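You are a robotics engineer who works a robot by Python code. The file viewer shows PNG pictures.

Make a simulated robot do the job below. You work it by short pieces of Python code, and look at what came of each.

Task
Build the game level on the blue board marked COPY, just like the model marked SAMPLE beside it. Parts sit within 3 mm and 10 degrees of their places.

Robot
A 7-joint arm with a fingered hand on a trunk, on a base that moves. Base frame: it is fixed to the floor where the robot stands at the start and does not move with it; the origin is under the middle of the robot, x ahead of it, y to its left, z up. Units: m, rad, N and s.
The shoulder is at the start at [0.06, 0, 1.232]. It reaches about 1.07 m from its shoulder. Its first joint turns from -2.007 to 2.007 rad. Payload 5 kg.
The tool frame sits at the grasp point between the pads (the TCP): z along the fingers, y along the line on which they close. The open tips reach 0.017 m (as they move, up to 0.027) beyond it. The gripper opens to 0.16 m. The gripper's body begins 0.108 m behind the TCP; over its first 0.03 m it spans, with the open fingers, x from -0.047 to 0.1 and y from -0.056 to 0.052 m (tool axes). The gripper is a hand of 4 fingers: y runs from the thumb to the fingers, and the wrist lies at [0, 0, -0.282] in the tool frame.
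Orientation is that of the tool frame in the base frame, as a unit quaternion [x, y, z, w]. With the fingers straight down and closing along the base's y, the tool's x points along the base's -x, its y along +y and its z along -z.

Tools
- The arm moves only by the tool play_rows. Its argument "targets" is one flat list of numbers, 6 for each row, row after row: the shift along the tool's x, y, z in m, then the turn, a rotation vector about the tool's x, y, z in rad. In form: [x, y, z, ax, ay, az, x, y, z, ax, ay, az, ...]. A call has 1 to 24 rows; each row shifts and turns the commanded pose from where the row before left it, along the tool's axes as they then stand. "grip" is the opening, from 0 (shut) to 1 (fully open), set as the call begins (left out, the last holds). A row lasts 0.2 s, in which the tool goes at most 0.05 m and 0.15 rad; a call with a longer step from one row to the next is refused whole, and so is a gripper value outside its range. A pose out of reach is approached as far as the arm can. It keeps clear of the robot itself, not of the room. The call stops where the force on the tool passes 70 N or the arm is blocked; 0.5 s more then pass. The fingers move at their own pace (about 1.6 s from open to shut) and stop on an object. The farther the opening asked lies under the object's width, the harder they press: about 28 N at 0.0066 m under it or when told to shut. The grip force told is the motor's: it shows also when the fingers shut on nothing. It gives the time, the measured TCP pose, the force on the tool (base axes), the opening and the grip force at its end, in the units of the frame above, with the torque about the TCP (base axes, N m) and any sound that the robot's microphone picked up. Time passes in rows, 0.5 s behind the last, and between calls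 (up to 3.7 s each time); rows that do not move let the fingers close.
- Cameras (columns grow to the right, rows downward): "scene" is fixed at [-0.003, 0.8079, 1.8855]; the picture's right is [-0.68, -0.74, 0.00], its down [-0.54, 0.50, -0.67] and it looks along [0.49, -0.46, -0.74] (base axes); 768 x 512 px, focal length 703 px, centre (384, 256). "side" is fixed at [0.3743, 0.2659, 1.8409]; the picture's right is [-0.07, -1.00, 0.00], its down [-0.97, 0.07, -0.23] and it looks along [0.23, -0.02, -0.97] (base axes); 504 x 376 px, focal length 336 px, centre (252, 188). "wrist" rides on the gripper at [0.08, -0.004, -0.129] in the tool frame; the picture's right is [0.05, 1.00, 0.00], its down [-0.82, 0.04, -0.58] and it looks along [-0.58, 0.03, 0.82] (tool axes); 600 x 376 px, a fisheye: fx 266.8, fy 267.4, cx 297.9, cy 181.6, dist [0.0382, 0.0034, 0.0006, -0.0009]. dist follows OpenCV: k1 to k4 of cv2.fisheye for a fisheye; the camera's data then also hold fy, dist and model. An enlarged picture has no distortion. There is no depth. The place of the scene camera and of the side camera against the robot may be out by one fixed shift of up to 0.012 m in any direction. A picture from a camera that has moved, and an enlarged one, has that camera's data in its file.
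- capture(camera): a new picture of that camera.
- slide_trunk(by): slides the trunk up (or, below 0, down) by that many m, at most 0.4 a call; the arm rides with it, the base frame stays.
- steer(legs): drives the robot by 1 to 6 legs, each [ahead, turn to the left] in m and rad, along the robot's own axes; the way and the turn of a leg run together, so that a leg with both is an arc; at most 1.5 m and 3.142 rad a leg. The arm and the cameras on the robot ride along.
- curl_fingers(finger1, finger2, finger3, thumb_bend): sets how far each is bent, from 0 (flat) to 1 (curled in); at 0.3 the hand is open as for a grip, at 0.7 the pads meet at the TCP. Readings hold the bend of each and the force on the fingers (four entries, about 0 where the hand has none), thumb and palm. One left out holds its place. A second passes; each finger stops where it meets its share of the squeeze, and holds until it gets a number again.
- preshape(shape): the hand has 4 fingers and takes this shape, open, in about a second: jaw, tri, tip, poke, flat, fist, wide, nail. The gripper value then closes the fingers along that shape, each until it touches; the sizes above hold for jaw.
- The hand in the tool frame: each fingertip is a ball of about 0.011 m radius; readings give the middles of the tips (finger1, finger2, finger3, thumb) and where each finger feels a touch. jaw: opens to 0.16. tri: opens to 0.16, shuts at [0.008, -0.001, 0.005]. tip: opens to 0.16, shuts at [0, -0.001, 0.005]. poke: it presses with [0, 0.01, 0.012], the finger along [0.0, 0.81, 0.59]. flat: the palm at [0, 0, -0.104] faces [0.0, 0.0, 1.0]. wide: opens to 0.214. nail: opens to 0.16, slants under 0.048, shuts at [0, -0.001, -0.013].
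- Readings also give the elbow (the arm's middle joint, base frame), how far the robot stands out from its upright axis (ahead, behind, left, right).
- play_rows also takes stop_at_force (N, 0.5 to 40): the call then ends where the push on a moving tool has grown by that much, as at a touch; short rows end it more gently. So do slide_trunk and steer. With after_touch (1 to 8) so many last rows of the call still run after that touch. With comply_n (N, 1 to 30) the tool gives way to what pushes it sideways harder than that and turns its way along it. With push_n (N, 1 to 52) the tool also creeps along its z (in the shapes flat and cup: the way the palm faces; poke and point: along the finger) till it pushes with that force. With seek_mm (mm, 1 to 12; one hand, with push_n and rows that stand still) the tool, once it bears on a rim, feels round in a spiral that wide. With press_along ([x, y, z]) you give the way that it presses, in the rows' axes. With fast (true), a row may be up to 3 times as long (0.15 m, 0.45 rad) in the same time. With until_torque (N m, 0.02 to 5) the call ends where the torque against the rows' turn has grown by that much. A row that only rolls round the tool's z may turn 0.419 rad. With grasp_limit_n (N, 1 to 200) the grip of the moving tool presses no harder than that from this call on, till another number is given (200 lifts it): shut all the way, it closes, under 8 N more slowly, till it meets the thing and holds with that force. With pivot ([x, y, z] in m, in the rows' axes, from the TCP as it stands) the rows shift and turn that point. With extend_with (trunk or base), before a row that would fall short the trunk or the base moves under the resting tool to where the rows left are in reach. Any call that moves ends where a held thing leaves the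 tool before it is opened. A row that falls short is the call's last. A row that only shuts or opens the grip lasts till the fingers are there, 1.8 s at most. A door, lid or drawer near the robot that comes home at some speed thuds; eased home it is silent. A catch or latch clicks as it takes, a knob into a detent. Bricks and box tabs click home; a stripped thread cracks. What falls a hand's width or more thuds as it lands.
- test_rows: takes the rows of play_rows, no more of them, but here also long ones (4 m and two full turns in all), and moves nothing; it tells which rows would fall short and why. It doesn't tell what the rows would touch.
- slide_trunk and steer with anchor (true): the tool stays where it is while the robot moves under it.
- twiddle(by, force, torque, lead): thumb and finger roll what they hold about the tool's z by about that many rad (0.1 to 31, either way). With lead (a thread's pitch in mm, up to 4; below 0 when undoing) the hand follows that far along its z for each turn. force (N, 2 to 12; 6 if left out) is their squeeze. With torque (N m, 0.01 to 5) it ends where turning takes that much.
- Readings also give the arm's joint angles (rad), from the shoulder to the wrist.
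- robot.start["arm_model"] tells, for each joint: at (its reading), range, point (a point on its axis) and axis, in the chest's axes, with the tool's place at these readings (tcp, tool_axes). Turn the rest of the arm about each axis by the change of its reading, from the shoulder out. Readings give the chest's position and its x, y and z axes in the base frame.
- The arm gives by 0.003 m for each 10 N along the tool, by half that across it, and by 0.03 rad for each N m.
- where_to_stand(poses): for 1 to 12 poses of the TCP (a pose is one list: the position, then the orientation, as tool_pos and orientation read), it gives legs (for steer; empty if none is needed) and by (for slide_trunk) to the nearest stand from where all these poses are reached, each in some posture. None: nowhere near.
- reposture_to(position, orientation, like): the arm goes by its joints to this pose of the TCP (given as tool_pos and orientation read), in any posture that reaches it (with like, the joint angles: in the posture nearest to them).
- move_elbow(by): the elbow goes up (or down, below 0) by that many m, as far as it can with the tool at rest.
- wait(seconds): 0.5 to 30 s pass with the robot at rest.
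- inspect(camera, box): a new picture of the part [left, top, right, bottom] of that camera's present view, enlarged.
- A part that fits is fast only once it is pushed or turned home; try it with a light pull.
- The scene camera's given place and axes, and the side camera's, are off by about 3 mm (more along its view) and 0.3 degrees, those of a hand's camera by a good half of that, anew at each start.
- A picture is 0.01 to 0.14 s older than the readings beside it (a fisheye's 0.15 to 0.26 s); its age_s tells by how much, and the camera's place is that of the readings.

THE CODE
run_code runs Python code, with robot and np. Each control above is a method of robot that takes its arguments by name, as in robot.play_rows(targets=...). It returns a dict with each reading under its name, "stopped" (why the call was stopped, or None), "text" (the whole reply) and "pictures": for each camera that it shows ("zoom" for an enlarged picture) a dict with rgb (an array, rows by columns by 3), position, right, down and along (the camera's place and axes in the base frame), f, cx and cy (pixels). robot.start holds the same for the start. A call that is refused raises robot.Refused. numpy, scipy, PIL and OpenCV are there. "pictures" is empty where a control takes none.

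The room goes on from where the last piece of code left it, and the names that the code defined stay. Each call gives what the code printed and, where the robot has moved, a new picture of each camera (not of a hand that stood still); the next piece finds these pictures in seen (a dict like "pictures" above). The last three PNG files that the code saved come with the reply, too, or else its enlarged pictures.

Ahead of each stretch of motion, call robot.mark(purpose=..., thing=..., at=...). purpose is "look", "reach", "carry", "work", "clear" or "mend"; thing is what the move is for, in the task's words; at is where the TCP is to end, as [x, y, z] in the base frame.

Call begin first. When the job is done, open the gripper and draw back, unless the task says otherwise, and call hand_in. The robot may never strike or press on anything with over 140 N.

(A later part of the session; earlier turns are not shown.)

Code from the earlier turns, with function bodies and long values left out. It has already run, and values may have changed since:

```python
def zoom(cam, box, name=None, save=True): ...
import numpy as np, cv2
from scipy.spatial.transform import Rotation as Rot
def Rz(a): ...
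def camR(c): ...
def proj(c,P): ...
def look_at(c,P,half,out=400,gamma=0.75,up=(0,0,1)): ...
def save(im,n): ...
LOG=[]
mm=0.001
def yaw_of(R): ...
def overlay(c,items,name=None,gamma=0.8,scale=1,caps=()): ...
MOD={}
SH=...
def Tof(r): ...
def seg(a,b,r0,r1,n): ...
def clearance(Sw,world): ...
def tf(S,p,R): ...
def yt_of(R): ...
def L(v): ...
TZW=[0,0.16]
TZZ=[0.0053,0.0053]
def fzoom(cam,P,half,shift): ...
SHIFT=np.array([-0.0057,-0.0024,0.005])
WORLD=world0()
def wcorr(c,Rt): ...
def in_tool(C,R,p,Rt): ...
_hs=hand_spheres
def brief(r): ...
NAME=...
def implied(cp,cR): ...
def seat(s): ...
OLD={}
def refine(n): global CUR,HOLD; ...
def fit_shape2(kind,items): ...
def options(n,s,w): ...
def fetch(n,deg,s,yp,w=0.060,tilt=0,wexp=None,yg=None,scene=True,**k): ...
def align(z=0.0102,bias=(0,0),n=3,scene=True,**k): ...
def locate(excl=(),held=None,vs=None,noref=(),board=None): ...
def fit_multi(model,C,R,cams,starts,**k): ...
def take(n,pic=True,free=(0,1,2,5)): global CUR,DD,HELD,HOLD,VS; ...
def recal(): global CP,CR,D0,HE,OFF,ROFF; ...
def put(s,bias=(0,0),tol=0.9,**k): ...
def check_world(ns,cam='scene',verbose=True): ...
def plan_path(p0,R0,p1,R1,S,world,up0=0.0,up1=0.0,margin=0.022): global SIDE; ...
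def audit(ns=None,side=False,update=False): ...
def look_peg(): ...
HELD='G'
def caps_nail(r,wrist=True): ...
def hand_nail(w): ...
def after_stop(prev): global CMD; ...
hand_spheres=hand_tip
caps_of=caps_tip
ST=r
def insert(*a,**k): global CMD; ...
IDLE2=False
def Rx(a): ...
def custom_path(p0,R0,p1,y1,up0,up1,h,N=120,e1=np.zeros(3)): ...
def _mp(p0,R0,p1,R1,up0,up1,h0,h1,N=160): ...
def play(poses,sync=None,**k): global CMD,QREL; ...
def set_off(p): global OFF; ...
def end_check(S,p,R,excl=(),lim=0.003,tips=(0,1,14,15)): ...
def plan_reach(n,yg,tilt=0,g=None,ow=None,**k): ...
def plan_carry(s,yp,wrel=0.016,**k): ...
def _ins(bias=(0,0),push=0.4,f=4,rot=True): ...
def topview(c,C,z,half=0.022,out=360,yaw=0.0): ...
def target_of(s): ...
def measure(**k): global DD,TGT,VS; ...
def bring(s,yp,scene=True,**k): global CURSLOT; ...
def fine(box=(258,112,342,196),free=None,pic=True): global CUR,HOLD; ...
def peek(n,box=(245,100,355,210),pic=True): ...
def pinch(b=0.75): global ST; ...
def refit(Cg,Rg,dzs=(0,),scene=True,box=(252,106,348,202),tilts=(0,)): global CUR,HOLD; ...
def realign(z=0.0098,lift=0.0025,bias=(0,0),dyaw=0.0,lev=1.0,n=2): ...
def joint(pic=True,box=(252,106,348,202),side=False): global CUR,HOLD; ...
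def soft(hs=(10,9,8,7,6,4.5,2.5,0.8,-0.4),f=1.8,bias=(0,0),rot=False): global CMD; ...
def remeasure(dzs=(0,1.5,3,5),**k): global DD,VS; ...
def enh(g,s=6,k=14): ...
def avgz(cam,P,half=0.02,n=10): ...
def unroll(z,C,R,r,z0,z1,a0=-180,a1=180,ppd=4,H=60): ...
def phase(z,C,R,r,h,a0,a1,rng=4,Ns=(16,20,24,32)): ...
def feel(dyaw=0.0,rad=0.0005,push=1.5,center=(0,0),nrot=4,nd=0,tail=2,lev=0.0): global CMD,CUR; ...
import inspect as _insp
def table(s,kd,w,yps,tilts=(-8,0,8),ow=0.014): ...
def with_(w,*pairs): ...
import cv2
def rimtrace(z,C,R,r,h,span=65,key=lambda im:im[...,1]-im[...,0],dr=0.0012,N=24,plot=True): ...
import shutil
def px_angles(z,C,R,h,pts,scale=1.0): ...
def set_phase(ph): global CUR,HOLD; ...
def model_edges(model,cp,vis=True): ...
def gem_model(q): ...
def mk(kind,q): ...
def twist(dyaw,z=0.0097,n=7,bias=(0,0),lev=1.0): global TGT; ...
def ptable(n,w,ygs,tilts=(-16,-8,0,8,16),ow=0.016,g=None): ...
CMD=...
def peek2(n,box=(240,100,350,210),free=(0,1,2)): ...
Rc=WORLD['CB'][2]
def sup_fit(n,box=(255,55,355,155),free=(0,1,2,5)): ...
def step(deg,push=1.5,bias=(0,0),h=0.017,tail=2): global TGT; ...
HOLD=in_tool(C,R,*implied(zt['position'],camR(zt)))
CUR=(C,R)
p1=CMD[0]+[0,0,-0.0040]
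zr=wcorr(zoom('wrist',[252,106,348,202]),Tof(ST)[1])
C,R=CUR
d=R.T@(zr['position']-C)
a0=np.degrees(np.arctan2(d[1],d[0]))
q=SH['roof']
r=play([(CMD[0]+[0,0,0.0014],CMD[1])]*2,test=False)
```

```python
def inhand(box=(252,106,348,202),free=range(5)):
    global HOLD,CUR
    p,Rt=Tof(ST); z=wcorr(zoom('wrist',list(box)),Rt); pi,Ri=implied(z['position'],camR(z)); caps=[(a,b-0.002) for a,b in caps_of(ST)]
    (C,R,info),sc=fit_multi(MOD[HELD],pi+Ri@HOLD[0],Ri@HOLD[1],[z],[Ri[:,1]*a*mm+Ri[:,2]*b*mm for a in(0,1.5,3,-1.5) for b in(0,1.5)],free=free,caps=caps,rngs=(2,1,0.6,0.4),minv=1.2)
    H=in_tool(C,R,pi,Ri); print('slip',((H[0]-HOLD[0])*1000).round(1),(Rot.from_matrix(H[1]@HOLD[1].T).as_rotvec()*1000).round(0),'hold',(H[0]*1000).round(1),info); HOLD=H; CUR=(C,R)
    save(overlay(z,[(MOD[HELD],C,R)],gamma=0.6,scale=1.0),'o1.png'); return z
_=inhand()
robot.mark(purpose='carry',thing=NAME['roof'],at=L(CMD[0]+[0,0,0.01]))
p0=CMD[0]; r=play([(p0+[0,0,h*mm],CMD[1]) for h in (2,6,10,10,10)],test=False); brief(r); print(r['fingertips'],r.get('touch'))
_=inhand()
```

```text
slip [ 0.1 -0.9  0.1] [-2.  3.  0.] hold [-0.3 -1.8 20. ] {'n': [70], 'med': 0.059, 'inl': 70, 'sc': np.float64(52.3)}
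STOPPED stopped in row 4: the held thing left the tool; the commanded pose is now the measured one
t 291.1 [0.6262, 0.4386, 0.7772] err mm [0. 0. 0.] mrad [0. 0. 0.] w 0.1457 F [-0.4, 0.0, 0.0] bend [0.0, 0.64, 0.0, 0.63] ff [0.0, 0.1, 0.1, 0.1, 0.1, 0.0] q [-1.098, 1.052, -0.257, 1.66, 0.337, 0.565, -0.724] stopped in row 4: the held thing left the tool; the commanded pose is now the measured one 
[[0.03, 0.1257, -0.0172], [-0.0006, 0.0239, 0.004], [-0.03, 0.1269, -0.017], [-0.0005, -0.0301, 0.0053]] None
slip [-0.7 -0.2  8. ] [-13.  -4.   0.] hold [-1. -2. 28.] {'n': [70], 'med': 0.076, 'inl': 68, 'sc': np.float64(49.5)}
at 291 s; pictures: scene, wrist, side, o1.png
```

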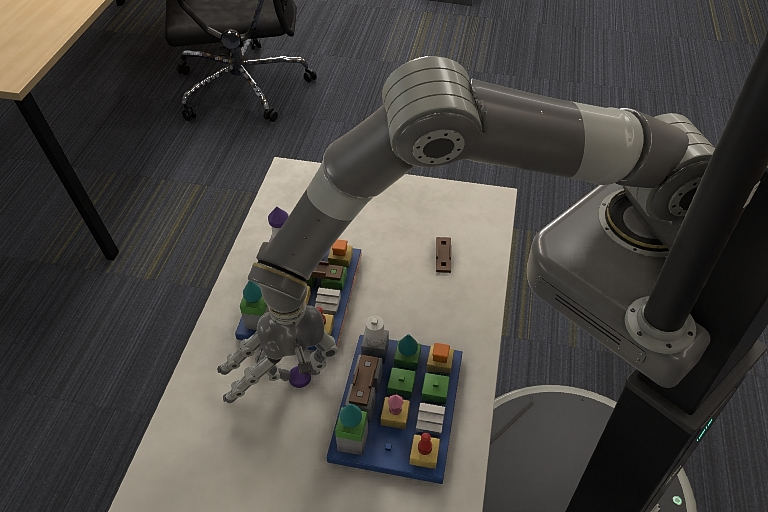

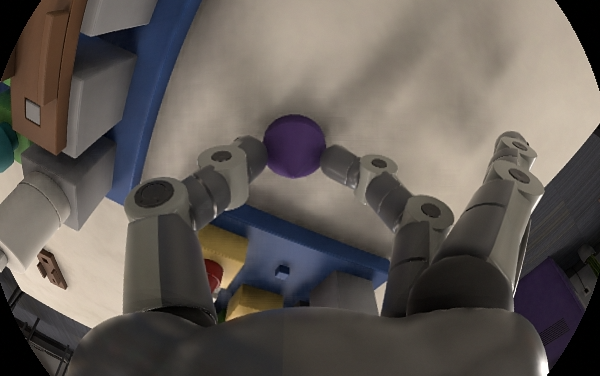

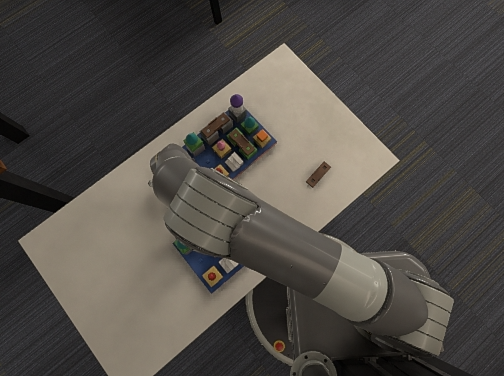

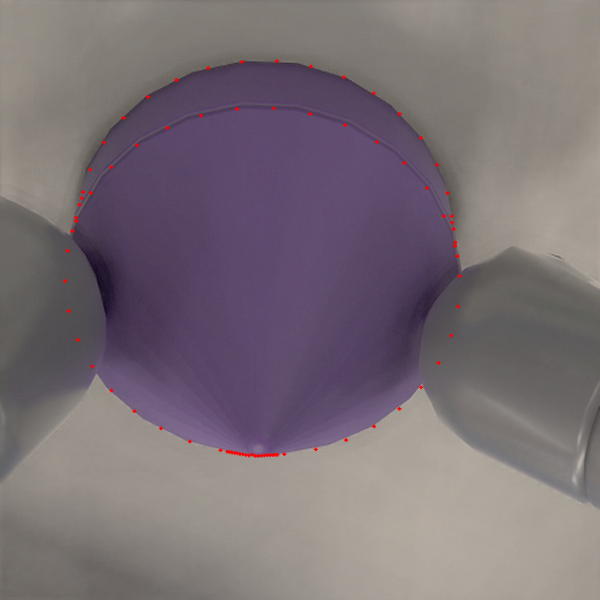

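```python
print(len(LOG),type(LOG[0]))
for i,e in enumerate(LOG):
    r=e if isinstance(e,dict) else [x for x in e if isinstance(x,dict)][-1]
    if 'fingertips' in r and (i<22 or i%6==0): print(i,r['t'],r.get('grip_width'),r.get('bend'),r['fingertips'],r.get('shape',''))
print(list(r.keys())); print(IDLE2)
print({k:v for k,v in robot.start.items() if k not in('pictures','text','arm_model')})
```

```text
98 <class 'dict'>
0 0.9 0.1598 [0.01, 0.3, 0.01, 0.25] [[0.0293, 0.1239, -0.0136], [-0.0005, 0.0898, 0.0074], [-0.0296, 0.1244, -0.0143], [0.0004, -0.093, 0.0039]] tip
1 2.6 0.1598 [0.02, 0.3, 0.02, 0.3] [[0.0298, 0.1252, -0.0152], [-0.0005, 0.0898, 0.0074], [-0.0302, 0.1246, -0.0148], [0.0004, -0.093, 0.0039]] tip
2 5.3 0.0605 [0.05, 0.55, 0.05, 0.55] [[0.0299, 0.1197, -0.01], [-0.0002, 0.0403, 0.006], [-0.0305, 0.1199, -0.0093], [0.0006, -0.0427, 0.0046]] tip
3 6.7 0.0617 [0.01, 0.55, 0.01, 0.54] [[0.0294, 0.1246, -0.0157], [-0.0003, 0.0401, 0.0065], [-0.0299, 0.1254, -0.0154], [0.0006, -0.0427, 0.0046]] tip
4 10.7 0.0407 [0.27, 0.6, 0.27, 0.6] [[0.0294, 0.0937, 0.0052], [0.0001, 0.0314, 0.0055], [-0.0302, 0.0944, 0.0056], [0.0008, -0.0307, 0.0038]] tip
5 12.3 0.0407 [0.27, 0.6, 0.27, 0.6] [[0.0294, 0.0937, 0.0052], [0.0001, 0.0314, 0.0055], [-0.0302, 0.0944, 0.0056], [0.0008, -0.0307, 0.0038]] tip
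6 15.0 0.0408 [0.27, 0.6, 0.27, 0.6] [[0.0294, 0.0937, 0.0052], [0.0001, 0.0314, 0.0055], [-0.0302, 0.0944, 0.0056], [0.0, -0.0315, 0.0035]] tip
7 19.8 0.0584 [0.02, 0.56, 0.02, 0.55] [[0.0303, 0.1239, -0.015], [0.0004, 0.0388, 0.0059], [-0.0298, 0.1244, -0.0155], [0.0008, -0.0408, 0.0038]] tip
8 24.8 0.1465 [0.0, 0.59, 0.0, 0.62] [[0.0296, 0.1255, -0.0157], [0.0002, 0.0319, 0.0067], [-0.0299, 0.1258, -0.0154], [-0.0004, -0.0312, 0.0055]] fingers
9 26.8 0.1466 [0.0, 0.59, 0.0, 0.62] [[0.0296, 0.1255, -0.0157], [0.0002, 0.0319, 0.0067], [-0.0299, 0.1258, -0.0154], [-0.0004, -0.0312, 0.0055]] fingers
10 31.5 0.158 [0.0, 0.55, 0.0, 0.55] [[0.0296, 0.1255, -0.0157], [-0.0003, 0.0396, 0.0076], [-0.0299, 0.1258, -0.0154], [0.0, -0.0428, 0.0037]] fingers
11 36.7 0.1455 [0.0, 0.59, 0.0, 0.63] [[0.0296, 0.1255, -0.0157], [0.0005, 0.0328, 0.0053], [-0.0299, 0.1258, -0.0154], [0.0006, -0.0305, 0.0064]] fingers
12 38.5 0.1455 [0.0, 0.59, 0.0, 0.63] [[0.0296, 0.1255, -0.0157], [0.0005, 0.0328, 0.0053], [-0.0299, 0.1258, -0.0154], [0.0006, -0.0305, 0.0064]] fingers
13 42.8 0.1579 [0.0, 0.55, 0.0, 0.55] [[0.0296, 0.1255, -0.0157], [-0.0004, 0.0398, 0.0063], [-0.0299, 0.1258, -0.0154], [-0.0001, -0.0426, 0.004]] fingers
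14 47.5 0.1456 [0.0, 0.59, 0.0, 0.62] [[0.0296, 0.1255, -0.0157], [-0.0003, 0.0335, 0.0047], [-0.0299, 0.1258, -0.0154], [0.0004, -0.0298, 0.0046]] fingers
15 48.8 0.1456 [0.0, 0.59, 0.0, 0.62] [[0.0296, 0.1255, -0.0157], [-0.0003, 0.0335, 0.0047], [-0.0299, 0.1258, -0.0154], [0.0004, -0.0298, 0.0046]] fingers
16 50.6 0.1456 [0.0, 0.59, 0.0, 0.62] [[0.0296, 0.1255, -0.0157], [-0.0003, 0.0335, 0.0047], [-0.0299, 0.1258, -0.0154], [0.0004, -0.0298, 0.0046]] fingers
17 54.5 0.1579 [0.0, 0.55, 0.0, 0.55] [[0.0296, 0.1255, -0.0157], [0.0, 0.0405, 0.006], [-0.0299, 0.1258, -0.0154], [0.0, -0.0422, 0.0043]] fingers
18 58.4 0.1446 [0.0, 0.59, 0.0, 0.63] [[0.0296, 0.1255, -0.0157], [-0.0003, 0.0342, 0.0062], [-0.0299, 0.1258, -0.0154], [0.0008, -0.0296, 0.0047]] fingers
19 59.7 0.1446 [0.0, 0.59, 0.0, 0.63] [[0.0296, 0.1255, -0.0157], [-0.0003, 0.0342, 0.0062], [-0.0299, 0.1258, -0.0154], [0.0008, -0.0296, 0.0047]] fingers
20 61.4 0.1445 [0.0, 0.59, 0.0, 0.63] [[0.0296, 0.1255, -0.0157], [-0.0003, 0.0342, 0.0062], [-0.0299, 0.1258, -0.0154], [0.0008, -0.0296, 0.0047]] fingers
21 66.2 0.1579 [0.0, 0.55, 0.0, 0.55] [[0.0296, 0.1255, -0.0157], [-0.0004, 0.0406, 0.0073], [-0.0299, 0.1258, -0.0154], [-0.0006, -0.0429, 0.0035]] fingers
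24 79.7 0.1578 [0.0, 0.55, 0.0, 0.55] [[0.0296, 0.1255, -0.0157], [-0.0001, 0.0395, 0.0071], [-0.0299, 0.1258, -0.0154], [-0.0003, -0.043, 0.0037]] fingers
30 105.4 0.1579 [0.0, 0.55, 0.0, 0.55] [[0.0296, 0.1255, -0.0157], [0.0004, 0.0396, 0.0064], [-0.0299, 0.1258, -0.0154], [-0.0003, -0.0425, 0.004]] fingers
36 123.1 0.0024 [0.26, 0.74, 0.26, 0.86] [[0.0305, 0.0955, 0.0041], [-0.0001, 0.0101, -0.0125], [-0.0304, 0.0947, 0.0037], [-0.0006, -0.016, -0.0136]] nail
42 142.6 0.1587 [0.0, 0.55, 0.0, 0.55] [[0.0302, 0.1271, -0.017], [-0.0001, 0.0395, 0.0057], [-0.0298, 0.1295, -0.02], [0.0001, -0.0429, 0.0043]] fingers
48 165.3 0.1376 [0.0, 0.63, 0.0, 0.66] [[0.03, 0.1257, -0.0172], [-0.0005, 0.0257, 0.0049], [-0.03, 0.1269, -0.017], [-0.0007, -0.022, 0.0034]] fingers
54 180.8 0.1283 [0.0, 0.67, 0.0, 0.68] [[0.03, 0.1257, -0.0172], [0.0001, 0.0185, 0.0013], [-0.03, 0.1269, -0.017], [-0.0003, -0.0118, 0.0007]] fingers
60 197.3 0.1419 [0.0, 0.61, 0.0, 0.65] [[0.03, 0.1257, -0.0172], [0.0, 0.0288, 0.0053], [-0.03, 0.1269, -0.017], [-0.0001, -0.026, 0.0048]] fingers
66 214.7 0.1388 [0.0, 0.61, 0.0, 0.66] [[0.03, 0.1257, -0.0172], [-0.0005, 0.0281, 0.0061], [-0.03, 0.1269, -0.017], [0.0, -0.0227, 0.005]] fingers
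72 230.3 0.133 [0.0, 0.64, 0.0, 0.68] [[0.03, 0.1257, -0.0172], [-0.0007, 0.0231, 0.005], [-0.03, 0.1269, -0.017], [-0.0001, -0.0169, 0.0036]] fingers
78 243.5 0.1576 [0.0, 0.55, 0.0, 0.55] [[0.03, 0.1257, -0.0172], [-0.0001, 0.0408, 0.0063], [-0.03, 0.1269, -0.017], [0.0004, -0.0433, 0.0044]] fingers
84 260.5 0.141 [0.0, 0.61, 0.0, 0.64] [[0.03, 0.1257, -0.0172], [0.0004, 0.0303, 0.006], [-0.03, 0.1269, -0.017], [-0.0001, -0.0244, 0.0048]] fingers
90 273.4 0.1577 [0.0, 0.55, 0.0, 0.55] [[0.03, 0.1257, -0.0172], [-0.0003, 0.0404, 0.0064], [-0.03, 0.1269, -0.017], [-0.0001, -0.0411, 0.0038]] fingers
96 289.9 0.1485 [0.0, 0.62, 0.0, 0.61] [[0.03, 0.1257, -0.0172], [0.0002, 0.0269, 0.0048], [-0.03, 0.1269, -0.017], [0.0003, -0.0331, 0.0047]] fingers
['stopped', 'text', 't', 'tool_pos', 'orientation', 'contact_force', 'wrist_torque', 'grip_width', 'gripper_force', 'shape', 'bend', 'finger forces', 'fingertips', 'joint angles', 'elbow', "joints allow a turn about the tool's z of", 'trunk travel left (down, up)', 'robot x, y, heading', 'stands out', 'chest position', 'chest axes', 'stopped in row 4']
False
{'stopped': None, 't': 0.0, 'tool_pos': [0.3885, -0.3384, 0.9324], 'orientation': [0.0, 1.0, 0.0, 0.0], 'contact_force': [-0.5, 0.2, 0.4], 'wrist_torque': [0.03, -0.01, 0.01], 'grip_width': 0.1598, 'gripper_force': 0.0, 'shape': 'jaw', 'bend': [0.3, 0.3, 0.3, 0.3], 'finger forces': [0.0, 0.1, 0.1, 0.1, 0.1, 0.0], 'fingertips': [[0.0294, 0.0895, 0.0068], [-0.0005, 0.0898, 0.0074], [-0.0302, 0.0897, 0.0075], [0.0006, -0.0913, 0.0044]], 'joint angles': [0.977, 0.579, 0.208, 2.053, -0.382, 0.616, -2.339], 'elbow': [0.2054, -0.1983, 1.532], 'trunk travel left (down, up)': [-0.841, 0.149], 'robot x, y, heading': [-0.0019, 0.0021, 0.001], 'stands out': [0.455, 0.302, 0.345, 0.446],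 'chest position': [0.0005, -0.0001, 1.2323], 'chest axes': [[1.0, 0.0, 0.0], [0.0, 1.0, 0.0001], [0.0, -0.0001, 1.0]]}
at 291 s; pictures: none, as the robot has not moved
```

```python
for i in range(29,44):
    r=LOG[i]; print(i,r['t'],r['shape'],r['tool_pos'],r.get('grip_width'),r.get('gripper_force'),r.get('bend'),r['fingertips'][0],r['fingertips'][1],r['fingertips'][3],r['finger forces'],r.get('touch'),r['stopped'])
print(TZW,TZZ)
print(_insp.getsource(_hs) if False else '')
# look at the fingertips from the side
p,Rt=Tof(ST); P=p+Rt@np.array([0,0,0.008])
save(np.hstack([overlay(look_at(fzoom('scene',P,0.06,SHIFT),P,0.05,750,1.0),[],gamma=0.6),overlay(look_at(fzoom('scene',p+Rt@np.array([0.03,0.125,-0.017]),0.05,SHIFT),p+Rt@np.array([0.03,0.125,-0.017]),0.035,750,1.0),[],gamma=0.6)]),'o1.png')
```

```text
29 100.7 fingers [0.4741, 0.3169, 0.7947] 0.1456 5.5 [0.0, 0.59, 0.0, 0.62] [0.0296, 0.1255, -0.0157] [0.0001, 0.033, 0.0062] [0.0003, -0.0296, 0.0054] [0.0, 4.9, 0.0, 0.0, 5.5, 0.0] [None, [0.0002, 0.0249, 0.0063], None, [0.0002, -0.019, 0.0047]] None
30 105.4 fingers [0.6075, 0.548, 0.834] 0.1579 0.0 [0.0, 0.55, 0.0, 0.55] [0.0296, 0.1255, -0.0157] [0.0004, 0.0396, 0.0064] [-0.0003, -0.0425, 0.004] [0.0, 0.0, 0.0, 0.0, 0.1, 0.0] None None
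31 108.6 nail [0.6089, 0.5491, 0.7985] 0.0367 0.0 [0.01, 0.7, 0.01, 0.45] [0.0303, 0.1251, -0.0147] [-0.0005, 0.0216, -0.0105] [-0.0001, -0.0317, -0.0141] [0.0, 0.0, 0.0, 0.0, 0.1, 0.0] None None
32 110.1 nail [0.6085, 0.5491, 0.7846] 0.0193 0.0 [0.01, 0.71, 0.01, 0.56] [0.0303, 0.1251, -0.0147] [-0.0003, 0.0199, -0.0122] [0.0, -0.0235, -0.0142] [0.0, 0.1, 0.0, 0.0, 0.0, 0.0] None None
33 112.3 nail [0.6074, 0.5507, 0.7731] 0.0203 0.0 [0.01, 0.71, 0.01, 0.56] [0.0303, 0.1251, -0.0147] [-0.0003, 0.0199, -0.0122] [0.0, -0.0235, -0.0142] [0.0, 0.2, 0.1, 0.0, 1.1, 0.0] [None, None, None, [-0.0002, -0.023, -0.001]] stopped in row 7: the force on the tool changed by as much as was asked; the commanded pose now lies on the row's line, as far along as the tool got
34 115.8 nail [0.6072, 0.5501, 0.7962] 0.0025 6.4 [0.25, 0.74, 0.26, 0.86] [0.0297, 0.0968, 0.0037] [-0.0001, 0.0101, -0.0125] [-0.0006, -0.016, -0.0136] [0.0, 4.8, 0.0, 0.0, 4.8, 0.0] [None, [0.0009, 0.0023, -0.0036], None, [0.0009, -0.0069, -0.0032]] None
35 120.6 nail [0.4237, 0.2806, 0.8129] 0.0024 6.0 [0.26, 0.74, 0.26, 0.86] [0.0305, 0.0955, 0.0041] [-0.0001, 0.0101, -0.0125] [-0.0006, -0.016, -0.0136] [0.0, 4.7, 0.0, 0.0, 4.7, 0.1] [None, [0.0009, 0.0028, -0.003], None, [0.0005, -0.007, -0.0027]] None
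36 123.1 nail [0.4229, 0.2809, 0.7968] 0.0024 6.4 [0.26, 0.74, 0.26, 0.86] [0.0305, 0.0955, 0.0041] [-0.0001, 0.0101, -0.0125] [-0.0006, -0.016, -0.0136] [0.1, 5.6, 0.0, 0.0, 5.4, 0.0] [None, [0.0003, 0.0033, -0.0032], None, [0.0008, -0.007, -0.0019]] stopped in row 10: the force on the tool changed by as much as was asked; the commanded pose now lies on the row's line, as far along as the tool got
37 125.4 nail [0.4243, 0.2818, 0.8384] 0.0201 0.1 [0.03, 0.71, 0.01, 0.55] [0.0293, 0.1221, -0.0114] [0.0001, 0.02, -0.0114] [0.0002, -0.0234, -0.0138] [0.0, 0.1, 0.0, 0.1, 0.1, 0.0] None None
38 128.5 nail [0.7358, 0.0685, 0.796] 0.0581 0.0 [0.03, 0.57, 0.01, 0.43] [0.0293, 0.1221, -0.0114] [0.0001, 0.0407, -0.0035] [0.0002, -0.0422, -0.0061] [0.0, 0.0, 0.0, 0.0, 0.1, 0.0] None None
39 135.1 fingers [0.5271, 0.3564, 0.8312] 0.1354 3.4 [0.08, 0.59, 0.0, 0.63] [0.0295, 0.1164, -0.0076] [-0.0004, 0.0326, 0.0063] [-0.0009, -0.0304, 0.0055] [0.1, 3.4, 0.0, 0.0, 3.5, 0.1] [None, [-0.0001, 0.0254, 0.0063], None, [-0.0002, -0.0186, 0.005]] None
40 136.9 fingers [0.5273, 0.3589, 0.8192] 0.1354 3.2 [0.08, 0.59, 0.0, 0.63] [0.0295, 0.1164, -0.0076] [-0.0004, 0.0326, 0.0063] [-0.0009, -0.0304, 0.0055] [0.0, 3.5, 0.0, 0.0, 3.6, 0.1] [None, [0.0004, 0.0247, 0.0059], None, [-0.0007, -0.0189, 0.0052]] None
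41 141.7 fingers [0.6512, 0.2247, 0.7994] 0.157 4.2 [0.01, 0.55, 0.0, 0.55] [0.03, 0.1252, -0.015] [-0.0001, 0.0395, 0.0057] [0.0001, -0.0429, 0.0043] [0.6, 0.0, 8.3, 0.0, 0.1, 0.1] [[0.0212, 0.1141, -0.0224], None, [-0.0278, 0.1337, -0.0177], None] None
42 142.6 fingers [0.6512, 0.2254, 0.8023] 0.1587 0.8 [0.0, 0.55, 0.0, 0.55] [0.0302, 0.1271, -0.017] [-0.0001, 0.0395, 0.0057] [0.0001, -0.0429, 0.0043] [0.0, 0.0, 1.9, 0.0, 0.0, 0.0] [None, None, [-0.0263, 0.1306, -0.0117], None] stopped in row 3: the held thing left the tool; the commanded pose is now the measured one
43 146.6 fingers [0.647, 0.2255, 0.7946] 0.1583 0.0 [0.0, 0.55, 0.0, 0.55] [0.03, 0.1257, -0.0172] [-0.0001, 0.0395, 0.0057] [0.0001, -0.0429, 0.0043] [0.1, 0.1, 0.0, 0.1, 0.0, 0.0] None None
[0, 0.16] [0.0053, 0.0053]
at 291 s; pictures: o1.png
```

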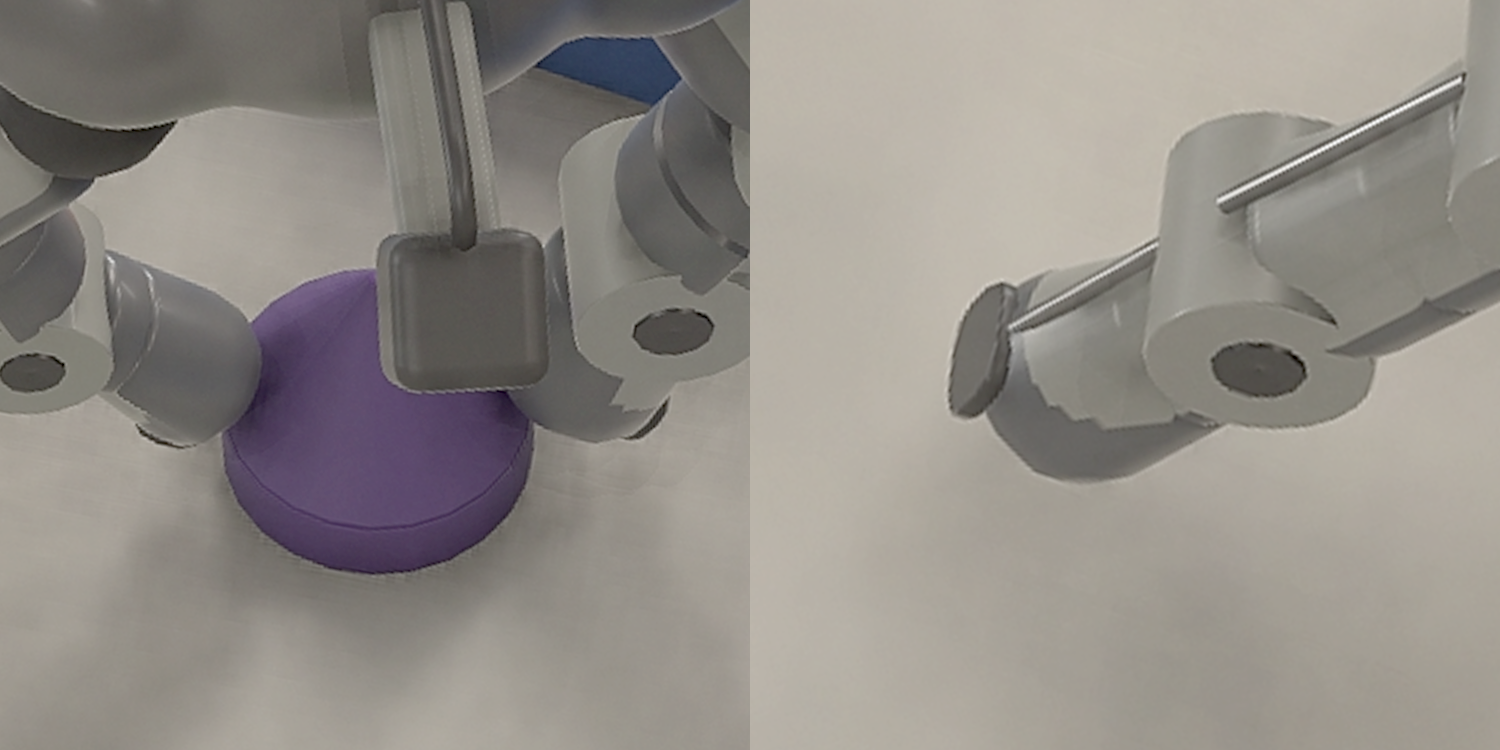

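```python
WORLD['roof']=(MOD['roof'],np.r_[CUR[0][:2],0.751],Rz(np.radians(11.6)))
print(CUR[0],OLD['roof'][1])
robot.mark(purpose='mend',thing=NAME['roof'],at=L(CMD[0]+[0,0,0.003]))
r=play([(CMD[0]+[0,0,0.003],CMD[1])]*5,test=False,grip=0.2875); brief(r); print(r['shape'],r['fingertips'],r.get('touch'))
p,Rt=Tof(ST); P=p+Rt@np.array([0,0,0.0])
save(np.hstack([overlay(look_at(fzoom('scene',P,0.06,SHIFT),P,0.05,600,1.0),[],gamma=0.6),overlay(zoom('wrist',[220,90,380,250]),[],gamma=0.6)]),'o1.png')
```

```text
[0.626  0.4353 0.7493] [0.6279 0.4374 0.7502]
t 292.5 [0.6269, 0.4401, 0.7808] err mm [0.7 1.5 0.6] mrad [0. 0. 0.] w 0.0472 F [0.04, -0.03, -0.07] bend [0.02, 0.63, 0.03, 0.47] ff [0.0, 0.0, 0.1, 0.0, 0.0, 0.0] q [-1.1, 1.047, -0.258, 1.662, 0.335, 0.569, -0.724]  
nail [[0.0297, 0.1241, -0.0146], [0.0006, 0.0329, -0.0122], [-0.0303, 0.1225, -0.0135], [0.0003, -0.0363, -0.0124]] None
at 292 s; pictures: scene, wrist, side, o1.png
```

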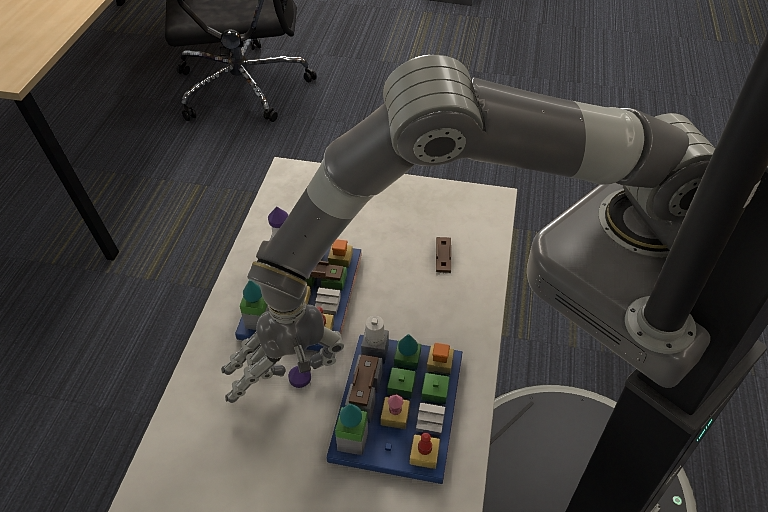

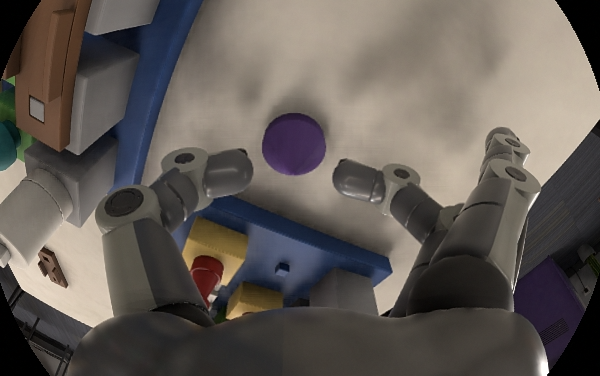

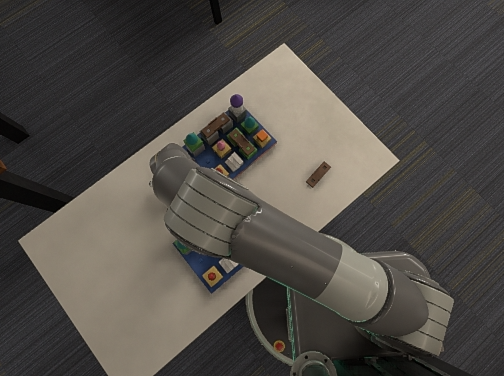

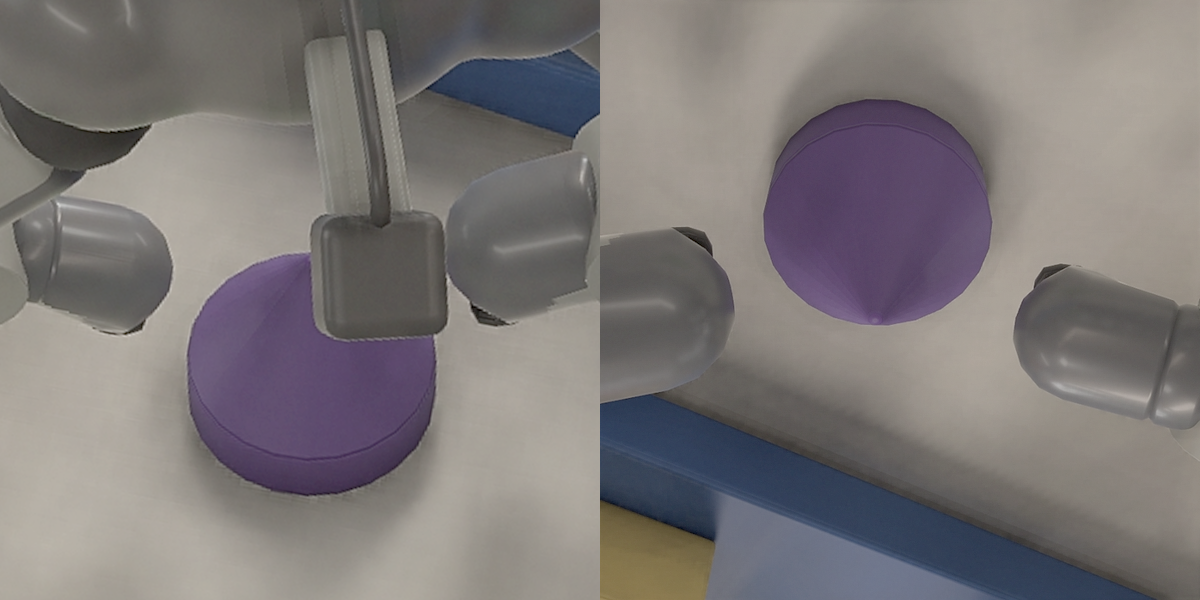

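```python
HOLD=(HOLD[0]+np.array([0,-0.0015,0.0036]),HOLD[1]); z=inhand(box=(246,98,342,194),free=(0,1,2))
p,Rt=Tof(ST)
def nail_spheres(y2=0.033,yt=-0.036,idle_down=False):
    S=hand_spheres(0.05)[0]
    f=np.vstack([seg((0,y2,-0.0125),(0,y2+0.028,-0.018),0.0125,0.015,4),seg((0,y2+0.028,-0.018),(0,y2+0.04,-0.06),0.015,0.017,4),seg((0,y2+0.04,-0.06),(0,0.035,-0.11),0.017,0.017,6)])
    t=np.vstack([seg((0,yt,-0.0125),(0,yt-0.028,-0.018),0.0125,0.015,4),seg((0,yt-0.028,-0.018),(0,yt-0.048,-0.06),0.015,0.02,4),seg((0,yt-0.048,-0.06),(0,-0.045,-0.11),0.02,0.02,6)])
    S=np.vstack([f,t,S[28:]])
    if idle_down: S=np.vstack([S]+[np.vstack([seg((x,0.094,0.0056),(x,0.07,-0.05),0.0125,0.015,6),[[x,0.110,-0.003,0.0125]]]) for x in(0.03,-0.03)])
    return S
wo={a:b for a,b in WORLD.items() if a!='roof'}
for dn in (False,True): print(clearance(tf(nail_spheres(idle_down=dn),p-[0,0,0.031],Rt),wo))
zz=wcorr(zoom('wrist',[90,90,510,330]),Rt) if False else None
c=look_at(fzoom('scene',p+[0,0,0.03],0.14,SHIFT),p+[0,0,0.03],0.13,800,1.0); im=overlay(c,[],gamma=0.7).copy()
for s_ in tf(nail_spheres(),p,Rt):
    u=proj(c,s_[None,:3])[0]; cv2.circle(im,(int(u[0]),int(u[1])),int(s_[3]*c['f']/np.linalg.norm(s_[:3]-c['position'])),(255,0,0),1)
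save(im,'o2.png')
```

```text
slip [ 0.2  1.2 -0.7] [ 0. -0.  0.] hold [-0.8 -2.2 30.9] {'n': [67], 'med': 0.1, 'inl': 66, 'sc': np.float64(41.0)}
(np.float64(0.015679114951005976), 'CB', np.int64(20))
(np.float64(0.015679114951005976), 'CB', np.int64(20))
at 292 s; pictures: o1.png, o2.png
```

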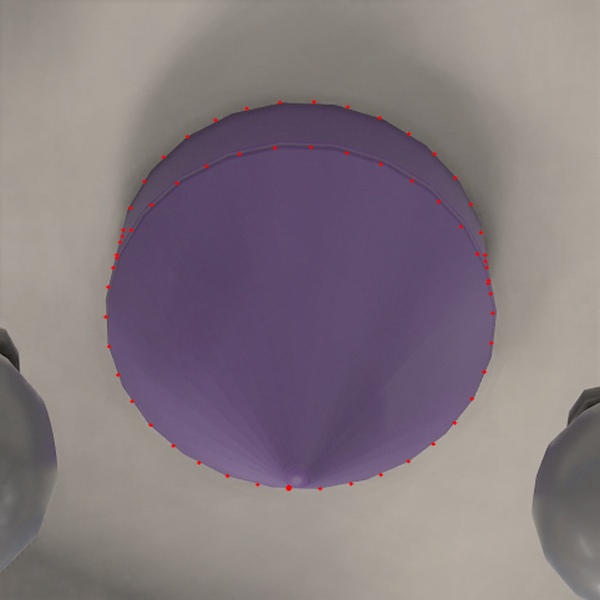

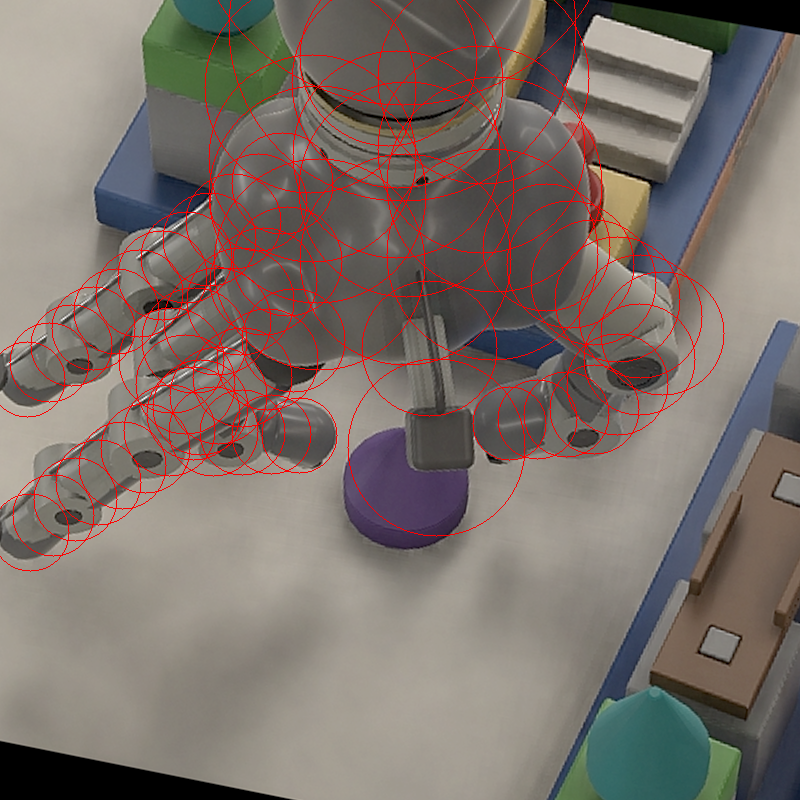

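```python
p0=CMD[0]; off=CMD[1]@np.array([-0.0006,-0.0004,0])
robot.mark(purpose='reach',thing=NAME['roof'],at=L(p0+off-[0,0,0.030]))
r=play([(p0+off-[0,0,h*mm],CMD[1]) for h in (5,10,15,20,24,26.5,28,29.3,30.5,31.7,32.5)],test=False,stop_at_force=2.0); brief(r); print(r['fingertips'],r.get('touch'))
HOLD=(HOLD[0]-np.array([0,0,p0[2]-r['tool_pos'][2]]),HOLD[1]); z=inhand(box=(240,118,352,230),free=(0,1,2))
```

```text
t 294.9 [0.6265, 0.4383, 0.7494] err mm [-0.1  0.3  1.7] mrad [0. 0. 0.] w 0.0477 F [1.0, 0.0, 1.3] bend [0.01, 0.63, 0.01, 0.46] ff [0.0, 0.2, 0.0, 0.0, 0.8, 0.0] q [-1.08, 1.115, -0.234, 1.625, 0.349, 0.529, -0.717]  
[[0.0304, 0.1245, -0.0149], [0.0006, 0.0329, -0.0122], [-0.0303, 0.1247, -0.0152], [0.0001, -0.036, -0.014]] [None, None, None, [0.0022, -0.033, -0.0009]]
slip [ 0.4  0.6 -0.4] [-0. -0.  0.] hold [-0.4 -1.6 -0.2] {'n': [72], 'med': 0.108, 'inl': 68, 'sc': np.float64(41.9)}
at 295 s; pictures: scene, wrist, side, o1.png
```

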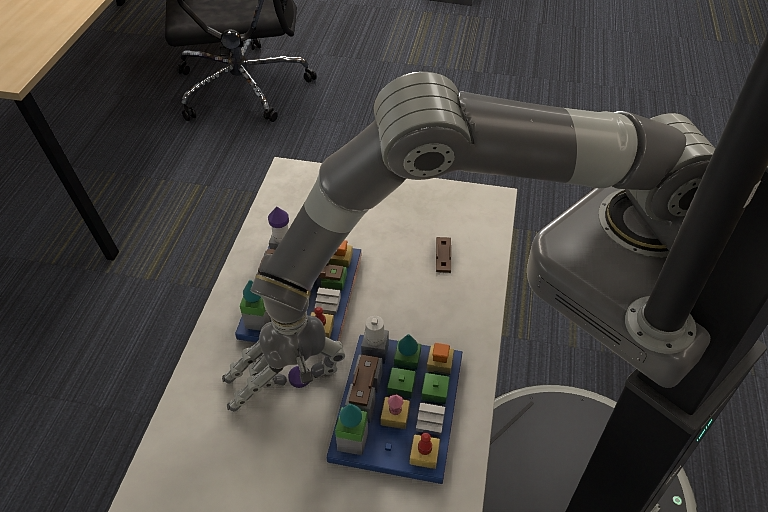

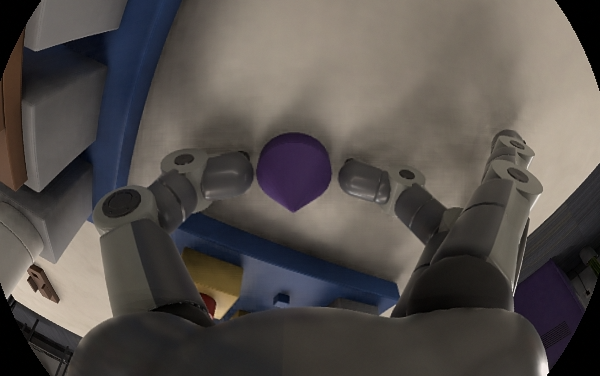

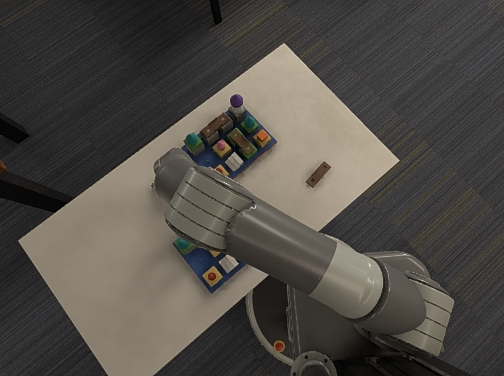

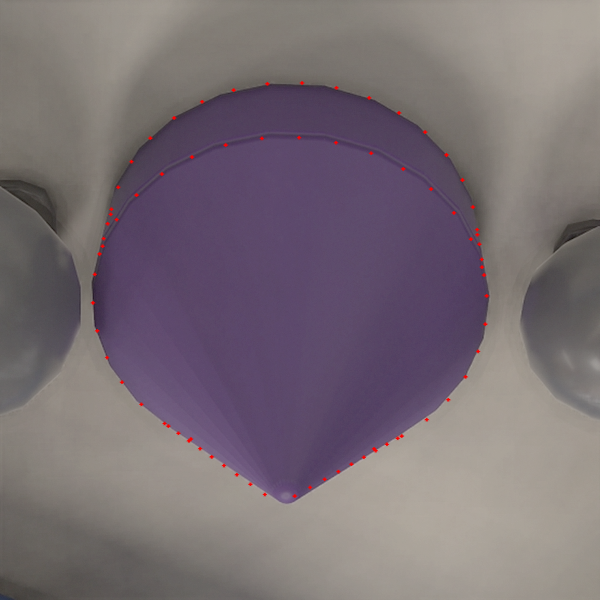

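```python
e=np.array(ST['tool_pos'])-CMD[0]
r=play([CMD]*3,test=False,grip=0.0,grasp_limit_n=6,push_n=2.5); CMD=(np.r_[CMD[0][:2],r['tool_pos'][2]-e[2]],CMD[1]); brief(r); print(r['fingertips'],r.get('touch'),r['gripper_force']); print(r['text'][:600])
z=inhand(box=(240,118,352,230))
```

```text
t 296.6 [0.6281, 0.4413, 0.7502] err mm [1.5 3.3 1.7] mrad [16.6 -7.9  2.4] w 0.037 F [0.66, 1.81, 3.52] bend [0.12, 0.66, 0.12, 0.5] ff [2.3, 4.9, 2.9, 0.0, 5.0, 0.1] q [-1.073, 1.107, -0.223, 1.635, 0.363, 0.501, -0.721]  
[[0.0294, 0.1133, -0.0054], [0.0002, 0.0284, -0.0114], [-0.0298, 0.113, -0.0058], [-0.0002, -0.0321, -0.0142]] [[0.0308, 0.1134, 0.0026], [-0.0003, 0.0199, -0.0136], [-0.0301, 0.1122, 0.003], [-0.0005, -0.022, -0.0119]] 6.7
t: 296.6
tool_pos: [0.6281, 0.4413, 0.7502]
orientation: [0.224, 0.975, 0.01, 0.004]
contact_force: [0.8, 4.0, 4.5]
mean force: [0.66, 1.81, 3.52]
wrist_torque: [0.52, -0.27, 0.06]
grip_width: 0.037
gripper_force: 6.7
shape: nail
bend: [0.12, 0.66, 0.12, 0.5]
finger forces: [2.3, 4.9, 2.9, 0.0, 5.0, 0.1]
fingertips: [[0.0294, 0.1133, -0.0054], [0.0002, 0.0284, -0.0114], [-0.0298, 0.113, -0.0058], [-0.0002, -0.0321, -0.0142]]
touch: [[0.0308, 0.1134, 0.0026], [-0.0003, 0.0199, -0.0136], [-0.0301, 0.1122, 0.003], [-0.0005, -0.022, -0.0119]]
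joint angles: [-1.073, 1.107, -0.223, 1.635, 0.363, 0.5
slip [ 0.3  0.5 -1.3] [2. 8. 0.] hold [-0.1 -1.1 -1.5] {'n': [70], 'med': 0.054, 'inl': 64, 'sc': np.float64(47.6)}
at 297 s; pictures: scene, wrist, side, o1.png
```

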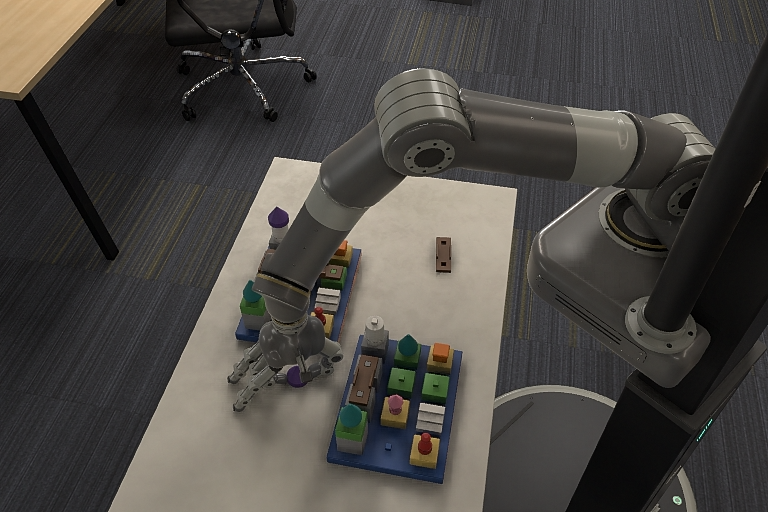

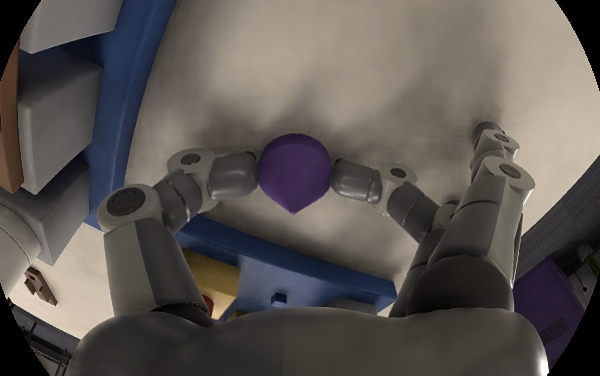

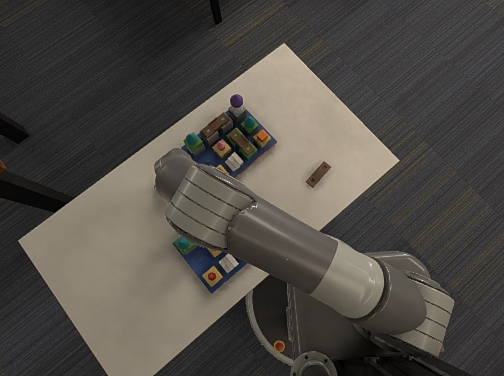

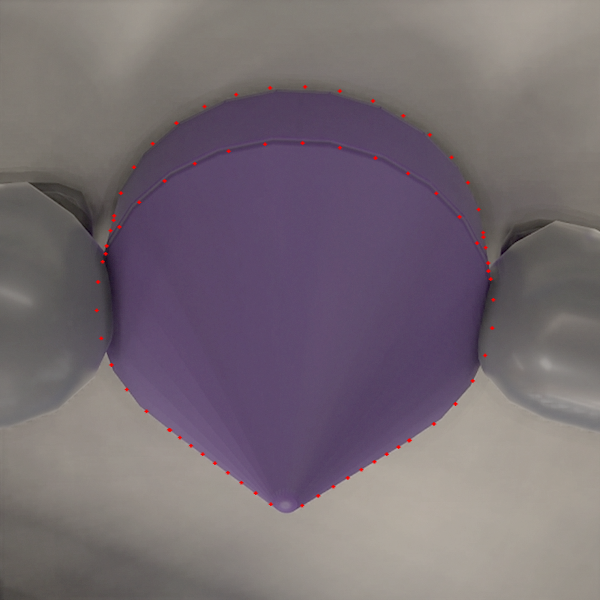

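```python
robot.mark(purpose='carry',thing=NAME['roof'],at=L(CMD[0]+[0,0,0.025]))
p0=CMD[0]; r=play([(p0+[0,0,h*mm],CMD[1]) for h in (3,9,16,22,25,25)],test=False); brief(r); print(r['fingertips'],r.get('touch'))
z=inhand(box=(240,118,352,230))
C,R=CUR; d=R.T@(z['position']-C); a0=np.degrees(np.arctan2(d[1],d[0])); q=SH['roof']
print([phase(z,C,R,q[0]*mm,h,a0-55,a0+55,rng=5,Ns=(24,)) for h in (0,q[1]*mm)],np.degrees(yaw_of(R)),np.degrees(yt_of(Tof(ST)[1])[0]))
```

```text
t 298.0 [0.6279, 0.4378, 0.7734] err mm [ 1.3 -0.2 -0.1] mrad [ 3.  -4.8  2.4] w 0.037 F [-0.3, -0.1, -0.3] bend [0.27, 0.66, 0.24, 0.5] ff [0.0, 5.0, 0.0, 0.0, 5.1, 0.1] q [-1.091, 1.059, -0.244, 1.66, 0.332, 0.546, -0.714]  
[[0.0299, 0.0946, 0.0046], [0.0002, 0.0284, -0.0114], [-0.0296, 0.0977, 0.0032], [-0.0002, -0.0321, -0.0142]] [None, [-0.0002, 0.0206, -0.0137], None, [0.0008, -0.0222, -0.0118]]
slip [-0.2  0.   0.1] [-2. -5.  0.] hold [-0.3 -1.1 -1.5] {'n': [71], 'med': 0.102, 'inl': 64, 'sc': np.float64(42.0)}
[[(24, 0.07, 0.7)], [(24, 0.06, 0.7)]] 11.553706830643574 64.12378988642801
at 298 s; pictures: scene, wrist, side, o1.png
```

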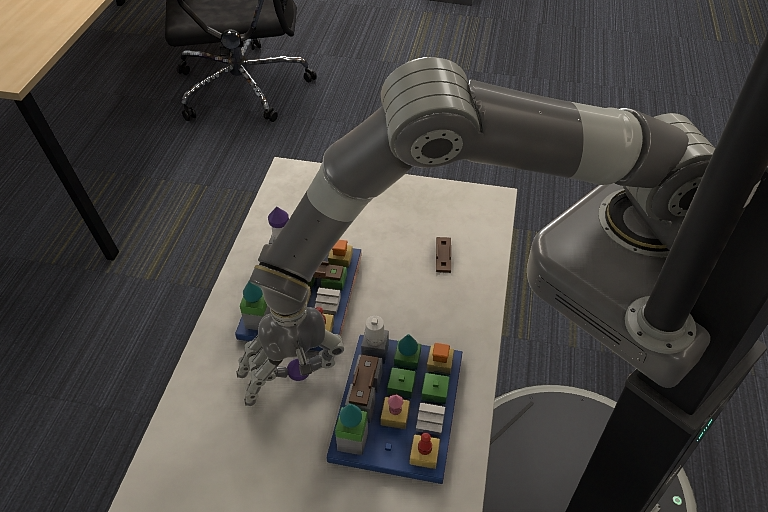

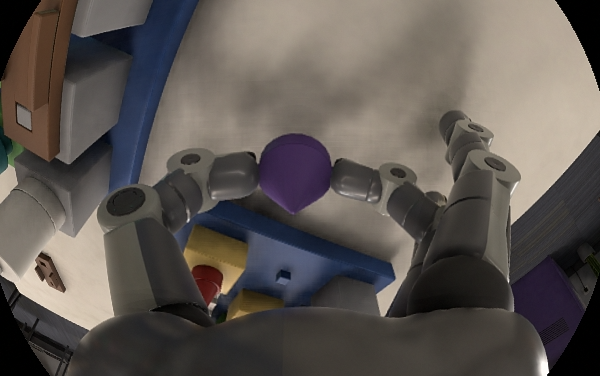

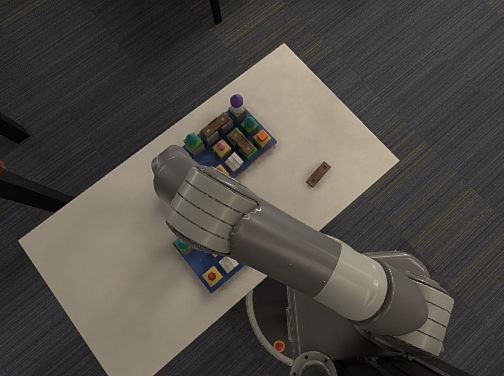

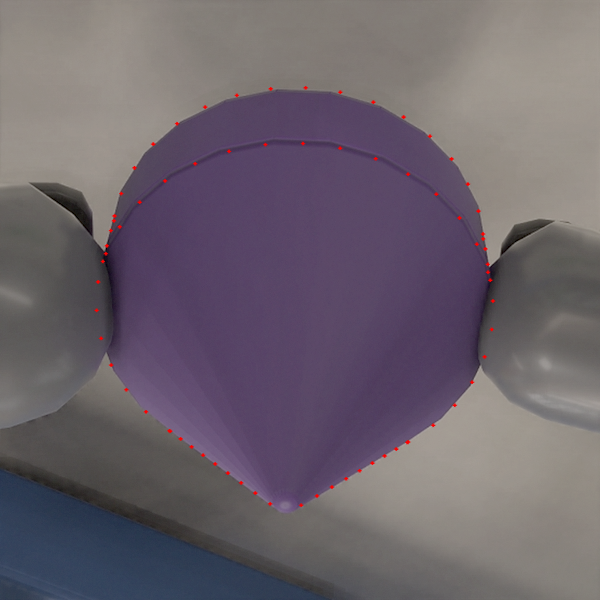

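```python
caps=[(a,b-0.002) for a,b in caps_of(ST)]; C,R=CUR
Cs,Rs=WORLD['S_roof'][1:]; zs=[fzoom(c_,Cs+[0,0,0.02],0.05,SHIFT) for c_ in ('scene',)]
SH['roof']=[20.8,11.4,40.4]
for it_ in range(3):
    q,it=fit_shape2('roof',[[C,R,[z],caps],[Cs,Rs,zs,[]]]); SH['roof']=list(q); MOD['roof']=mk('roof',q); Cs=it[1][0]
    (C,R,info),sc=fit_multi(MOD['roof'],it[0][0],it[0][1],[z],[np.zeros(3)],free=range(5),caps=caps,rngs=(0.8,0.5),minv=1.2); print(C,(Rot.from_matrix(R@Rz(yaw_of(R)).T).as_rotvec()*1000).round(0),info)
R=R@Rz(np.radians(0.7)); HOLD=in_tool(C,R,*implied(z['position'],camR(z))); CUR=(C,R); print(HOLD[0]); save(overlay(z,[(MOD['roof'],C,R)],gamma=0.6),'o2.png')
OLD['roof']=WORLD.pop('roof')
_hand_std=hand_spheres
def hand_nail(w): return nail_spheres(0.0125+w/2,-0.0125-w/2,idle_down=True),28
m_,Ct,Rt_=WORLD['tower_']; zs=[fzoom('scene',Ct+[0,0,0.025],0.05,SHIFT)]
(C2,R2,info),sc=fit_multi(MOD['tower'],Ct,Rt_,zs,[np.zeros(3),np.array([-.0005,0,0])],free=(0,1,5),rngs=(1.2,0.8,0.5),minv=1.5); print((C2-Ct)@Rc*1000,np.degrees(yaw_of(R2)),info)
print([phase(zs[0],C2,Rz(0),0.0181,h,80,200,rng=3,Ns=(24,)) for h in (0,0.0108)])
save(overlay(look_at(zs[0],Ct+[0,0,0.025],0.04,600,1.0),[(MOD['tower'],C2,R2)],gamma=0.9),'o1.png')
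```

```text
roof [20.8 11.4 40.4] -> [20.86 11.41 40.19] 0.40128120284627916
[0.625  0.4372 0.7745] [ 19. -11.   0.] {'n': [66], 'med': 0.029, 'inl': 65, 'sc': np.float64(57.7)}
roof [20.86 11.41 40.19] -> [20.84 11.41 40.23] 0.38566518858618637
[0.625  0.4372 0.7746] [ 18. -12.   0.] {'n': [67], 'med': 0.027, 'inl': 66, 'sc': np.float64(58.0)}
roof [20.84 11.41 40.23] -> [20.82 11.41 40.25] 0.4370037855490659
[0.6249 0.4372 0.7746] [ 18. -12.   0.] {'n': [66], 'med': 0.029, 'inl': 66, 'sc': np.float64(57.9)}
[-0.0005 -0.0011 -0.0017]
[-0.5282 -1.0779  0.    ] -56.90570042979884 {'n': [177], 'med': 0.158, 'inl': 146, 'sc': np.float64(82.0)}
[[(24, 0.084, 3.4)], [(24, 0.046, 5.4)]]
at 298 s; pictures: o2.png, o1.png
```

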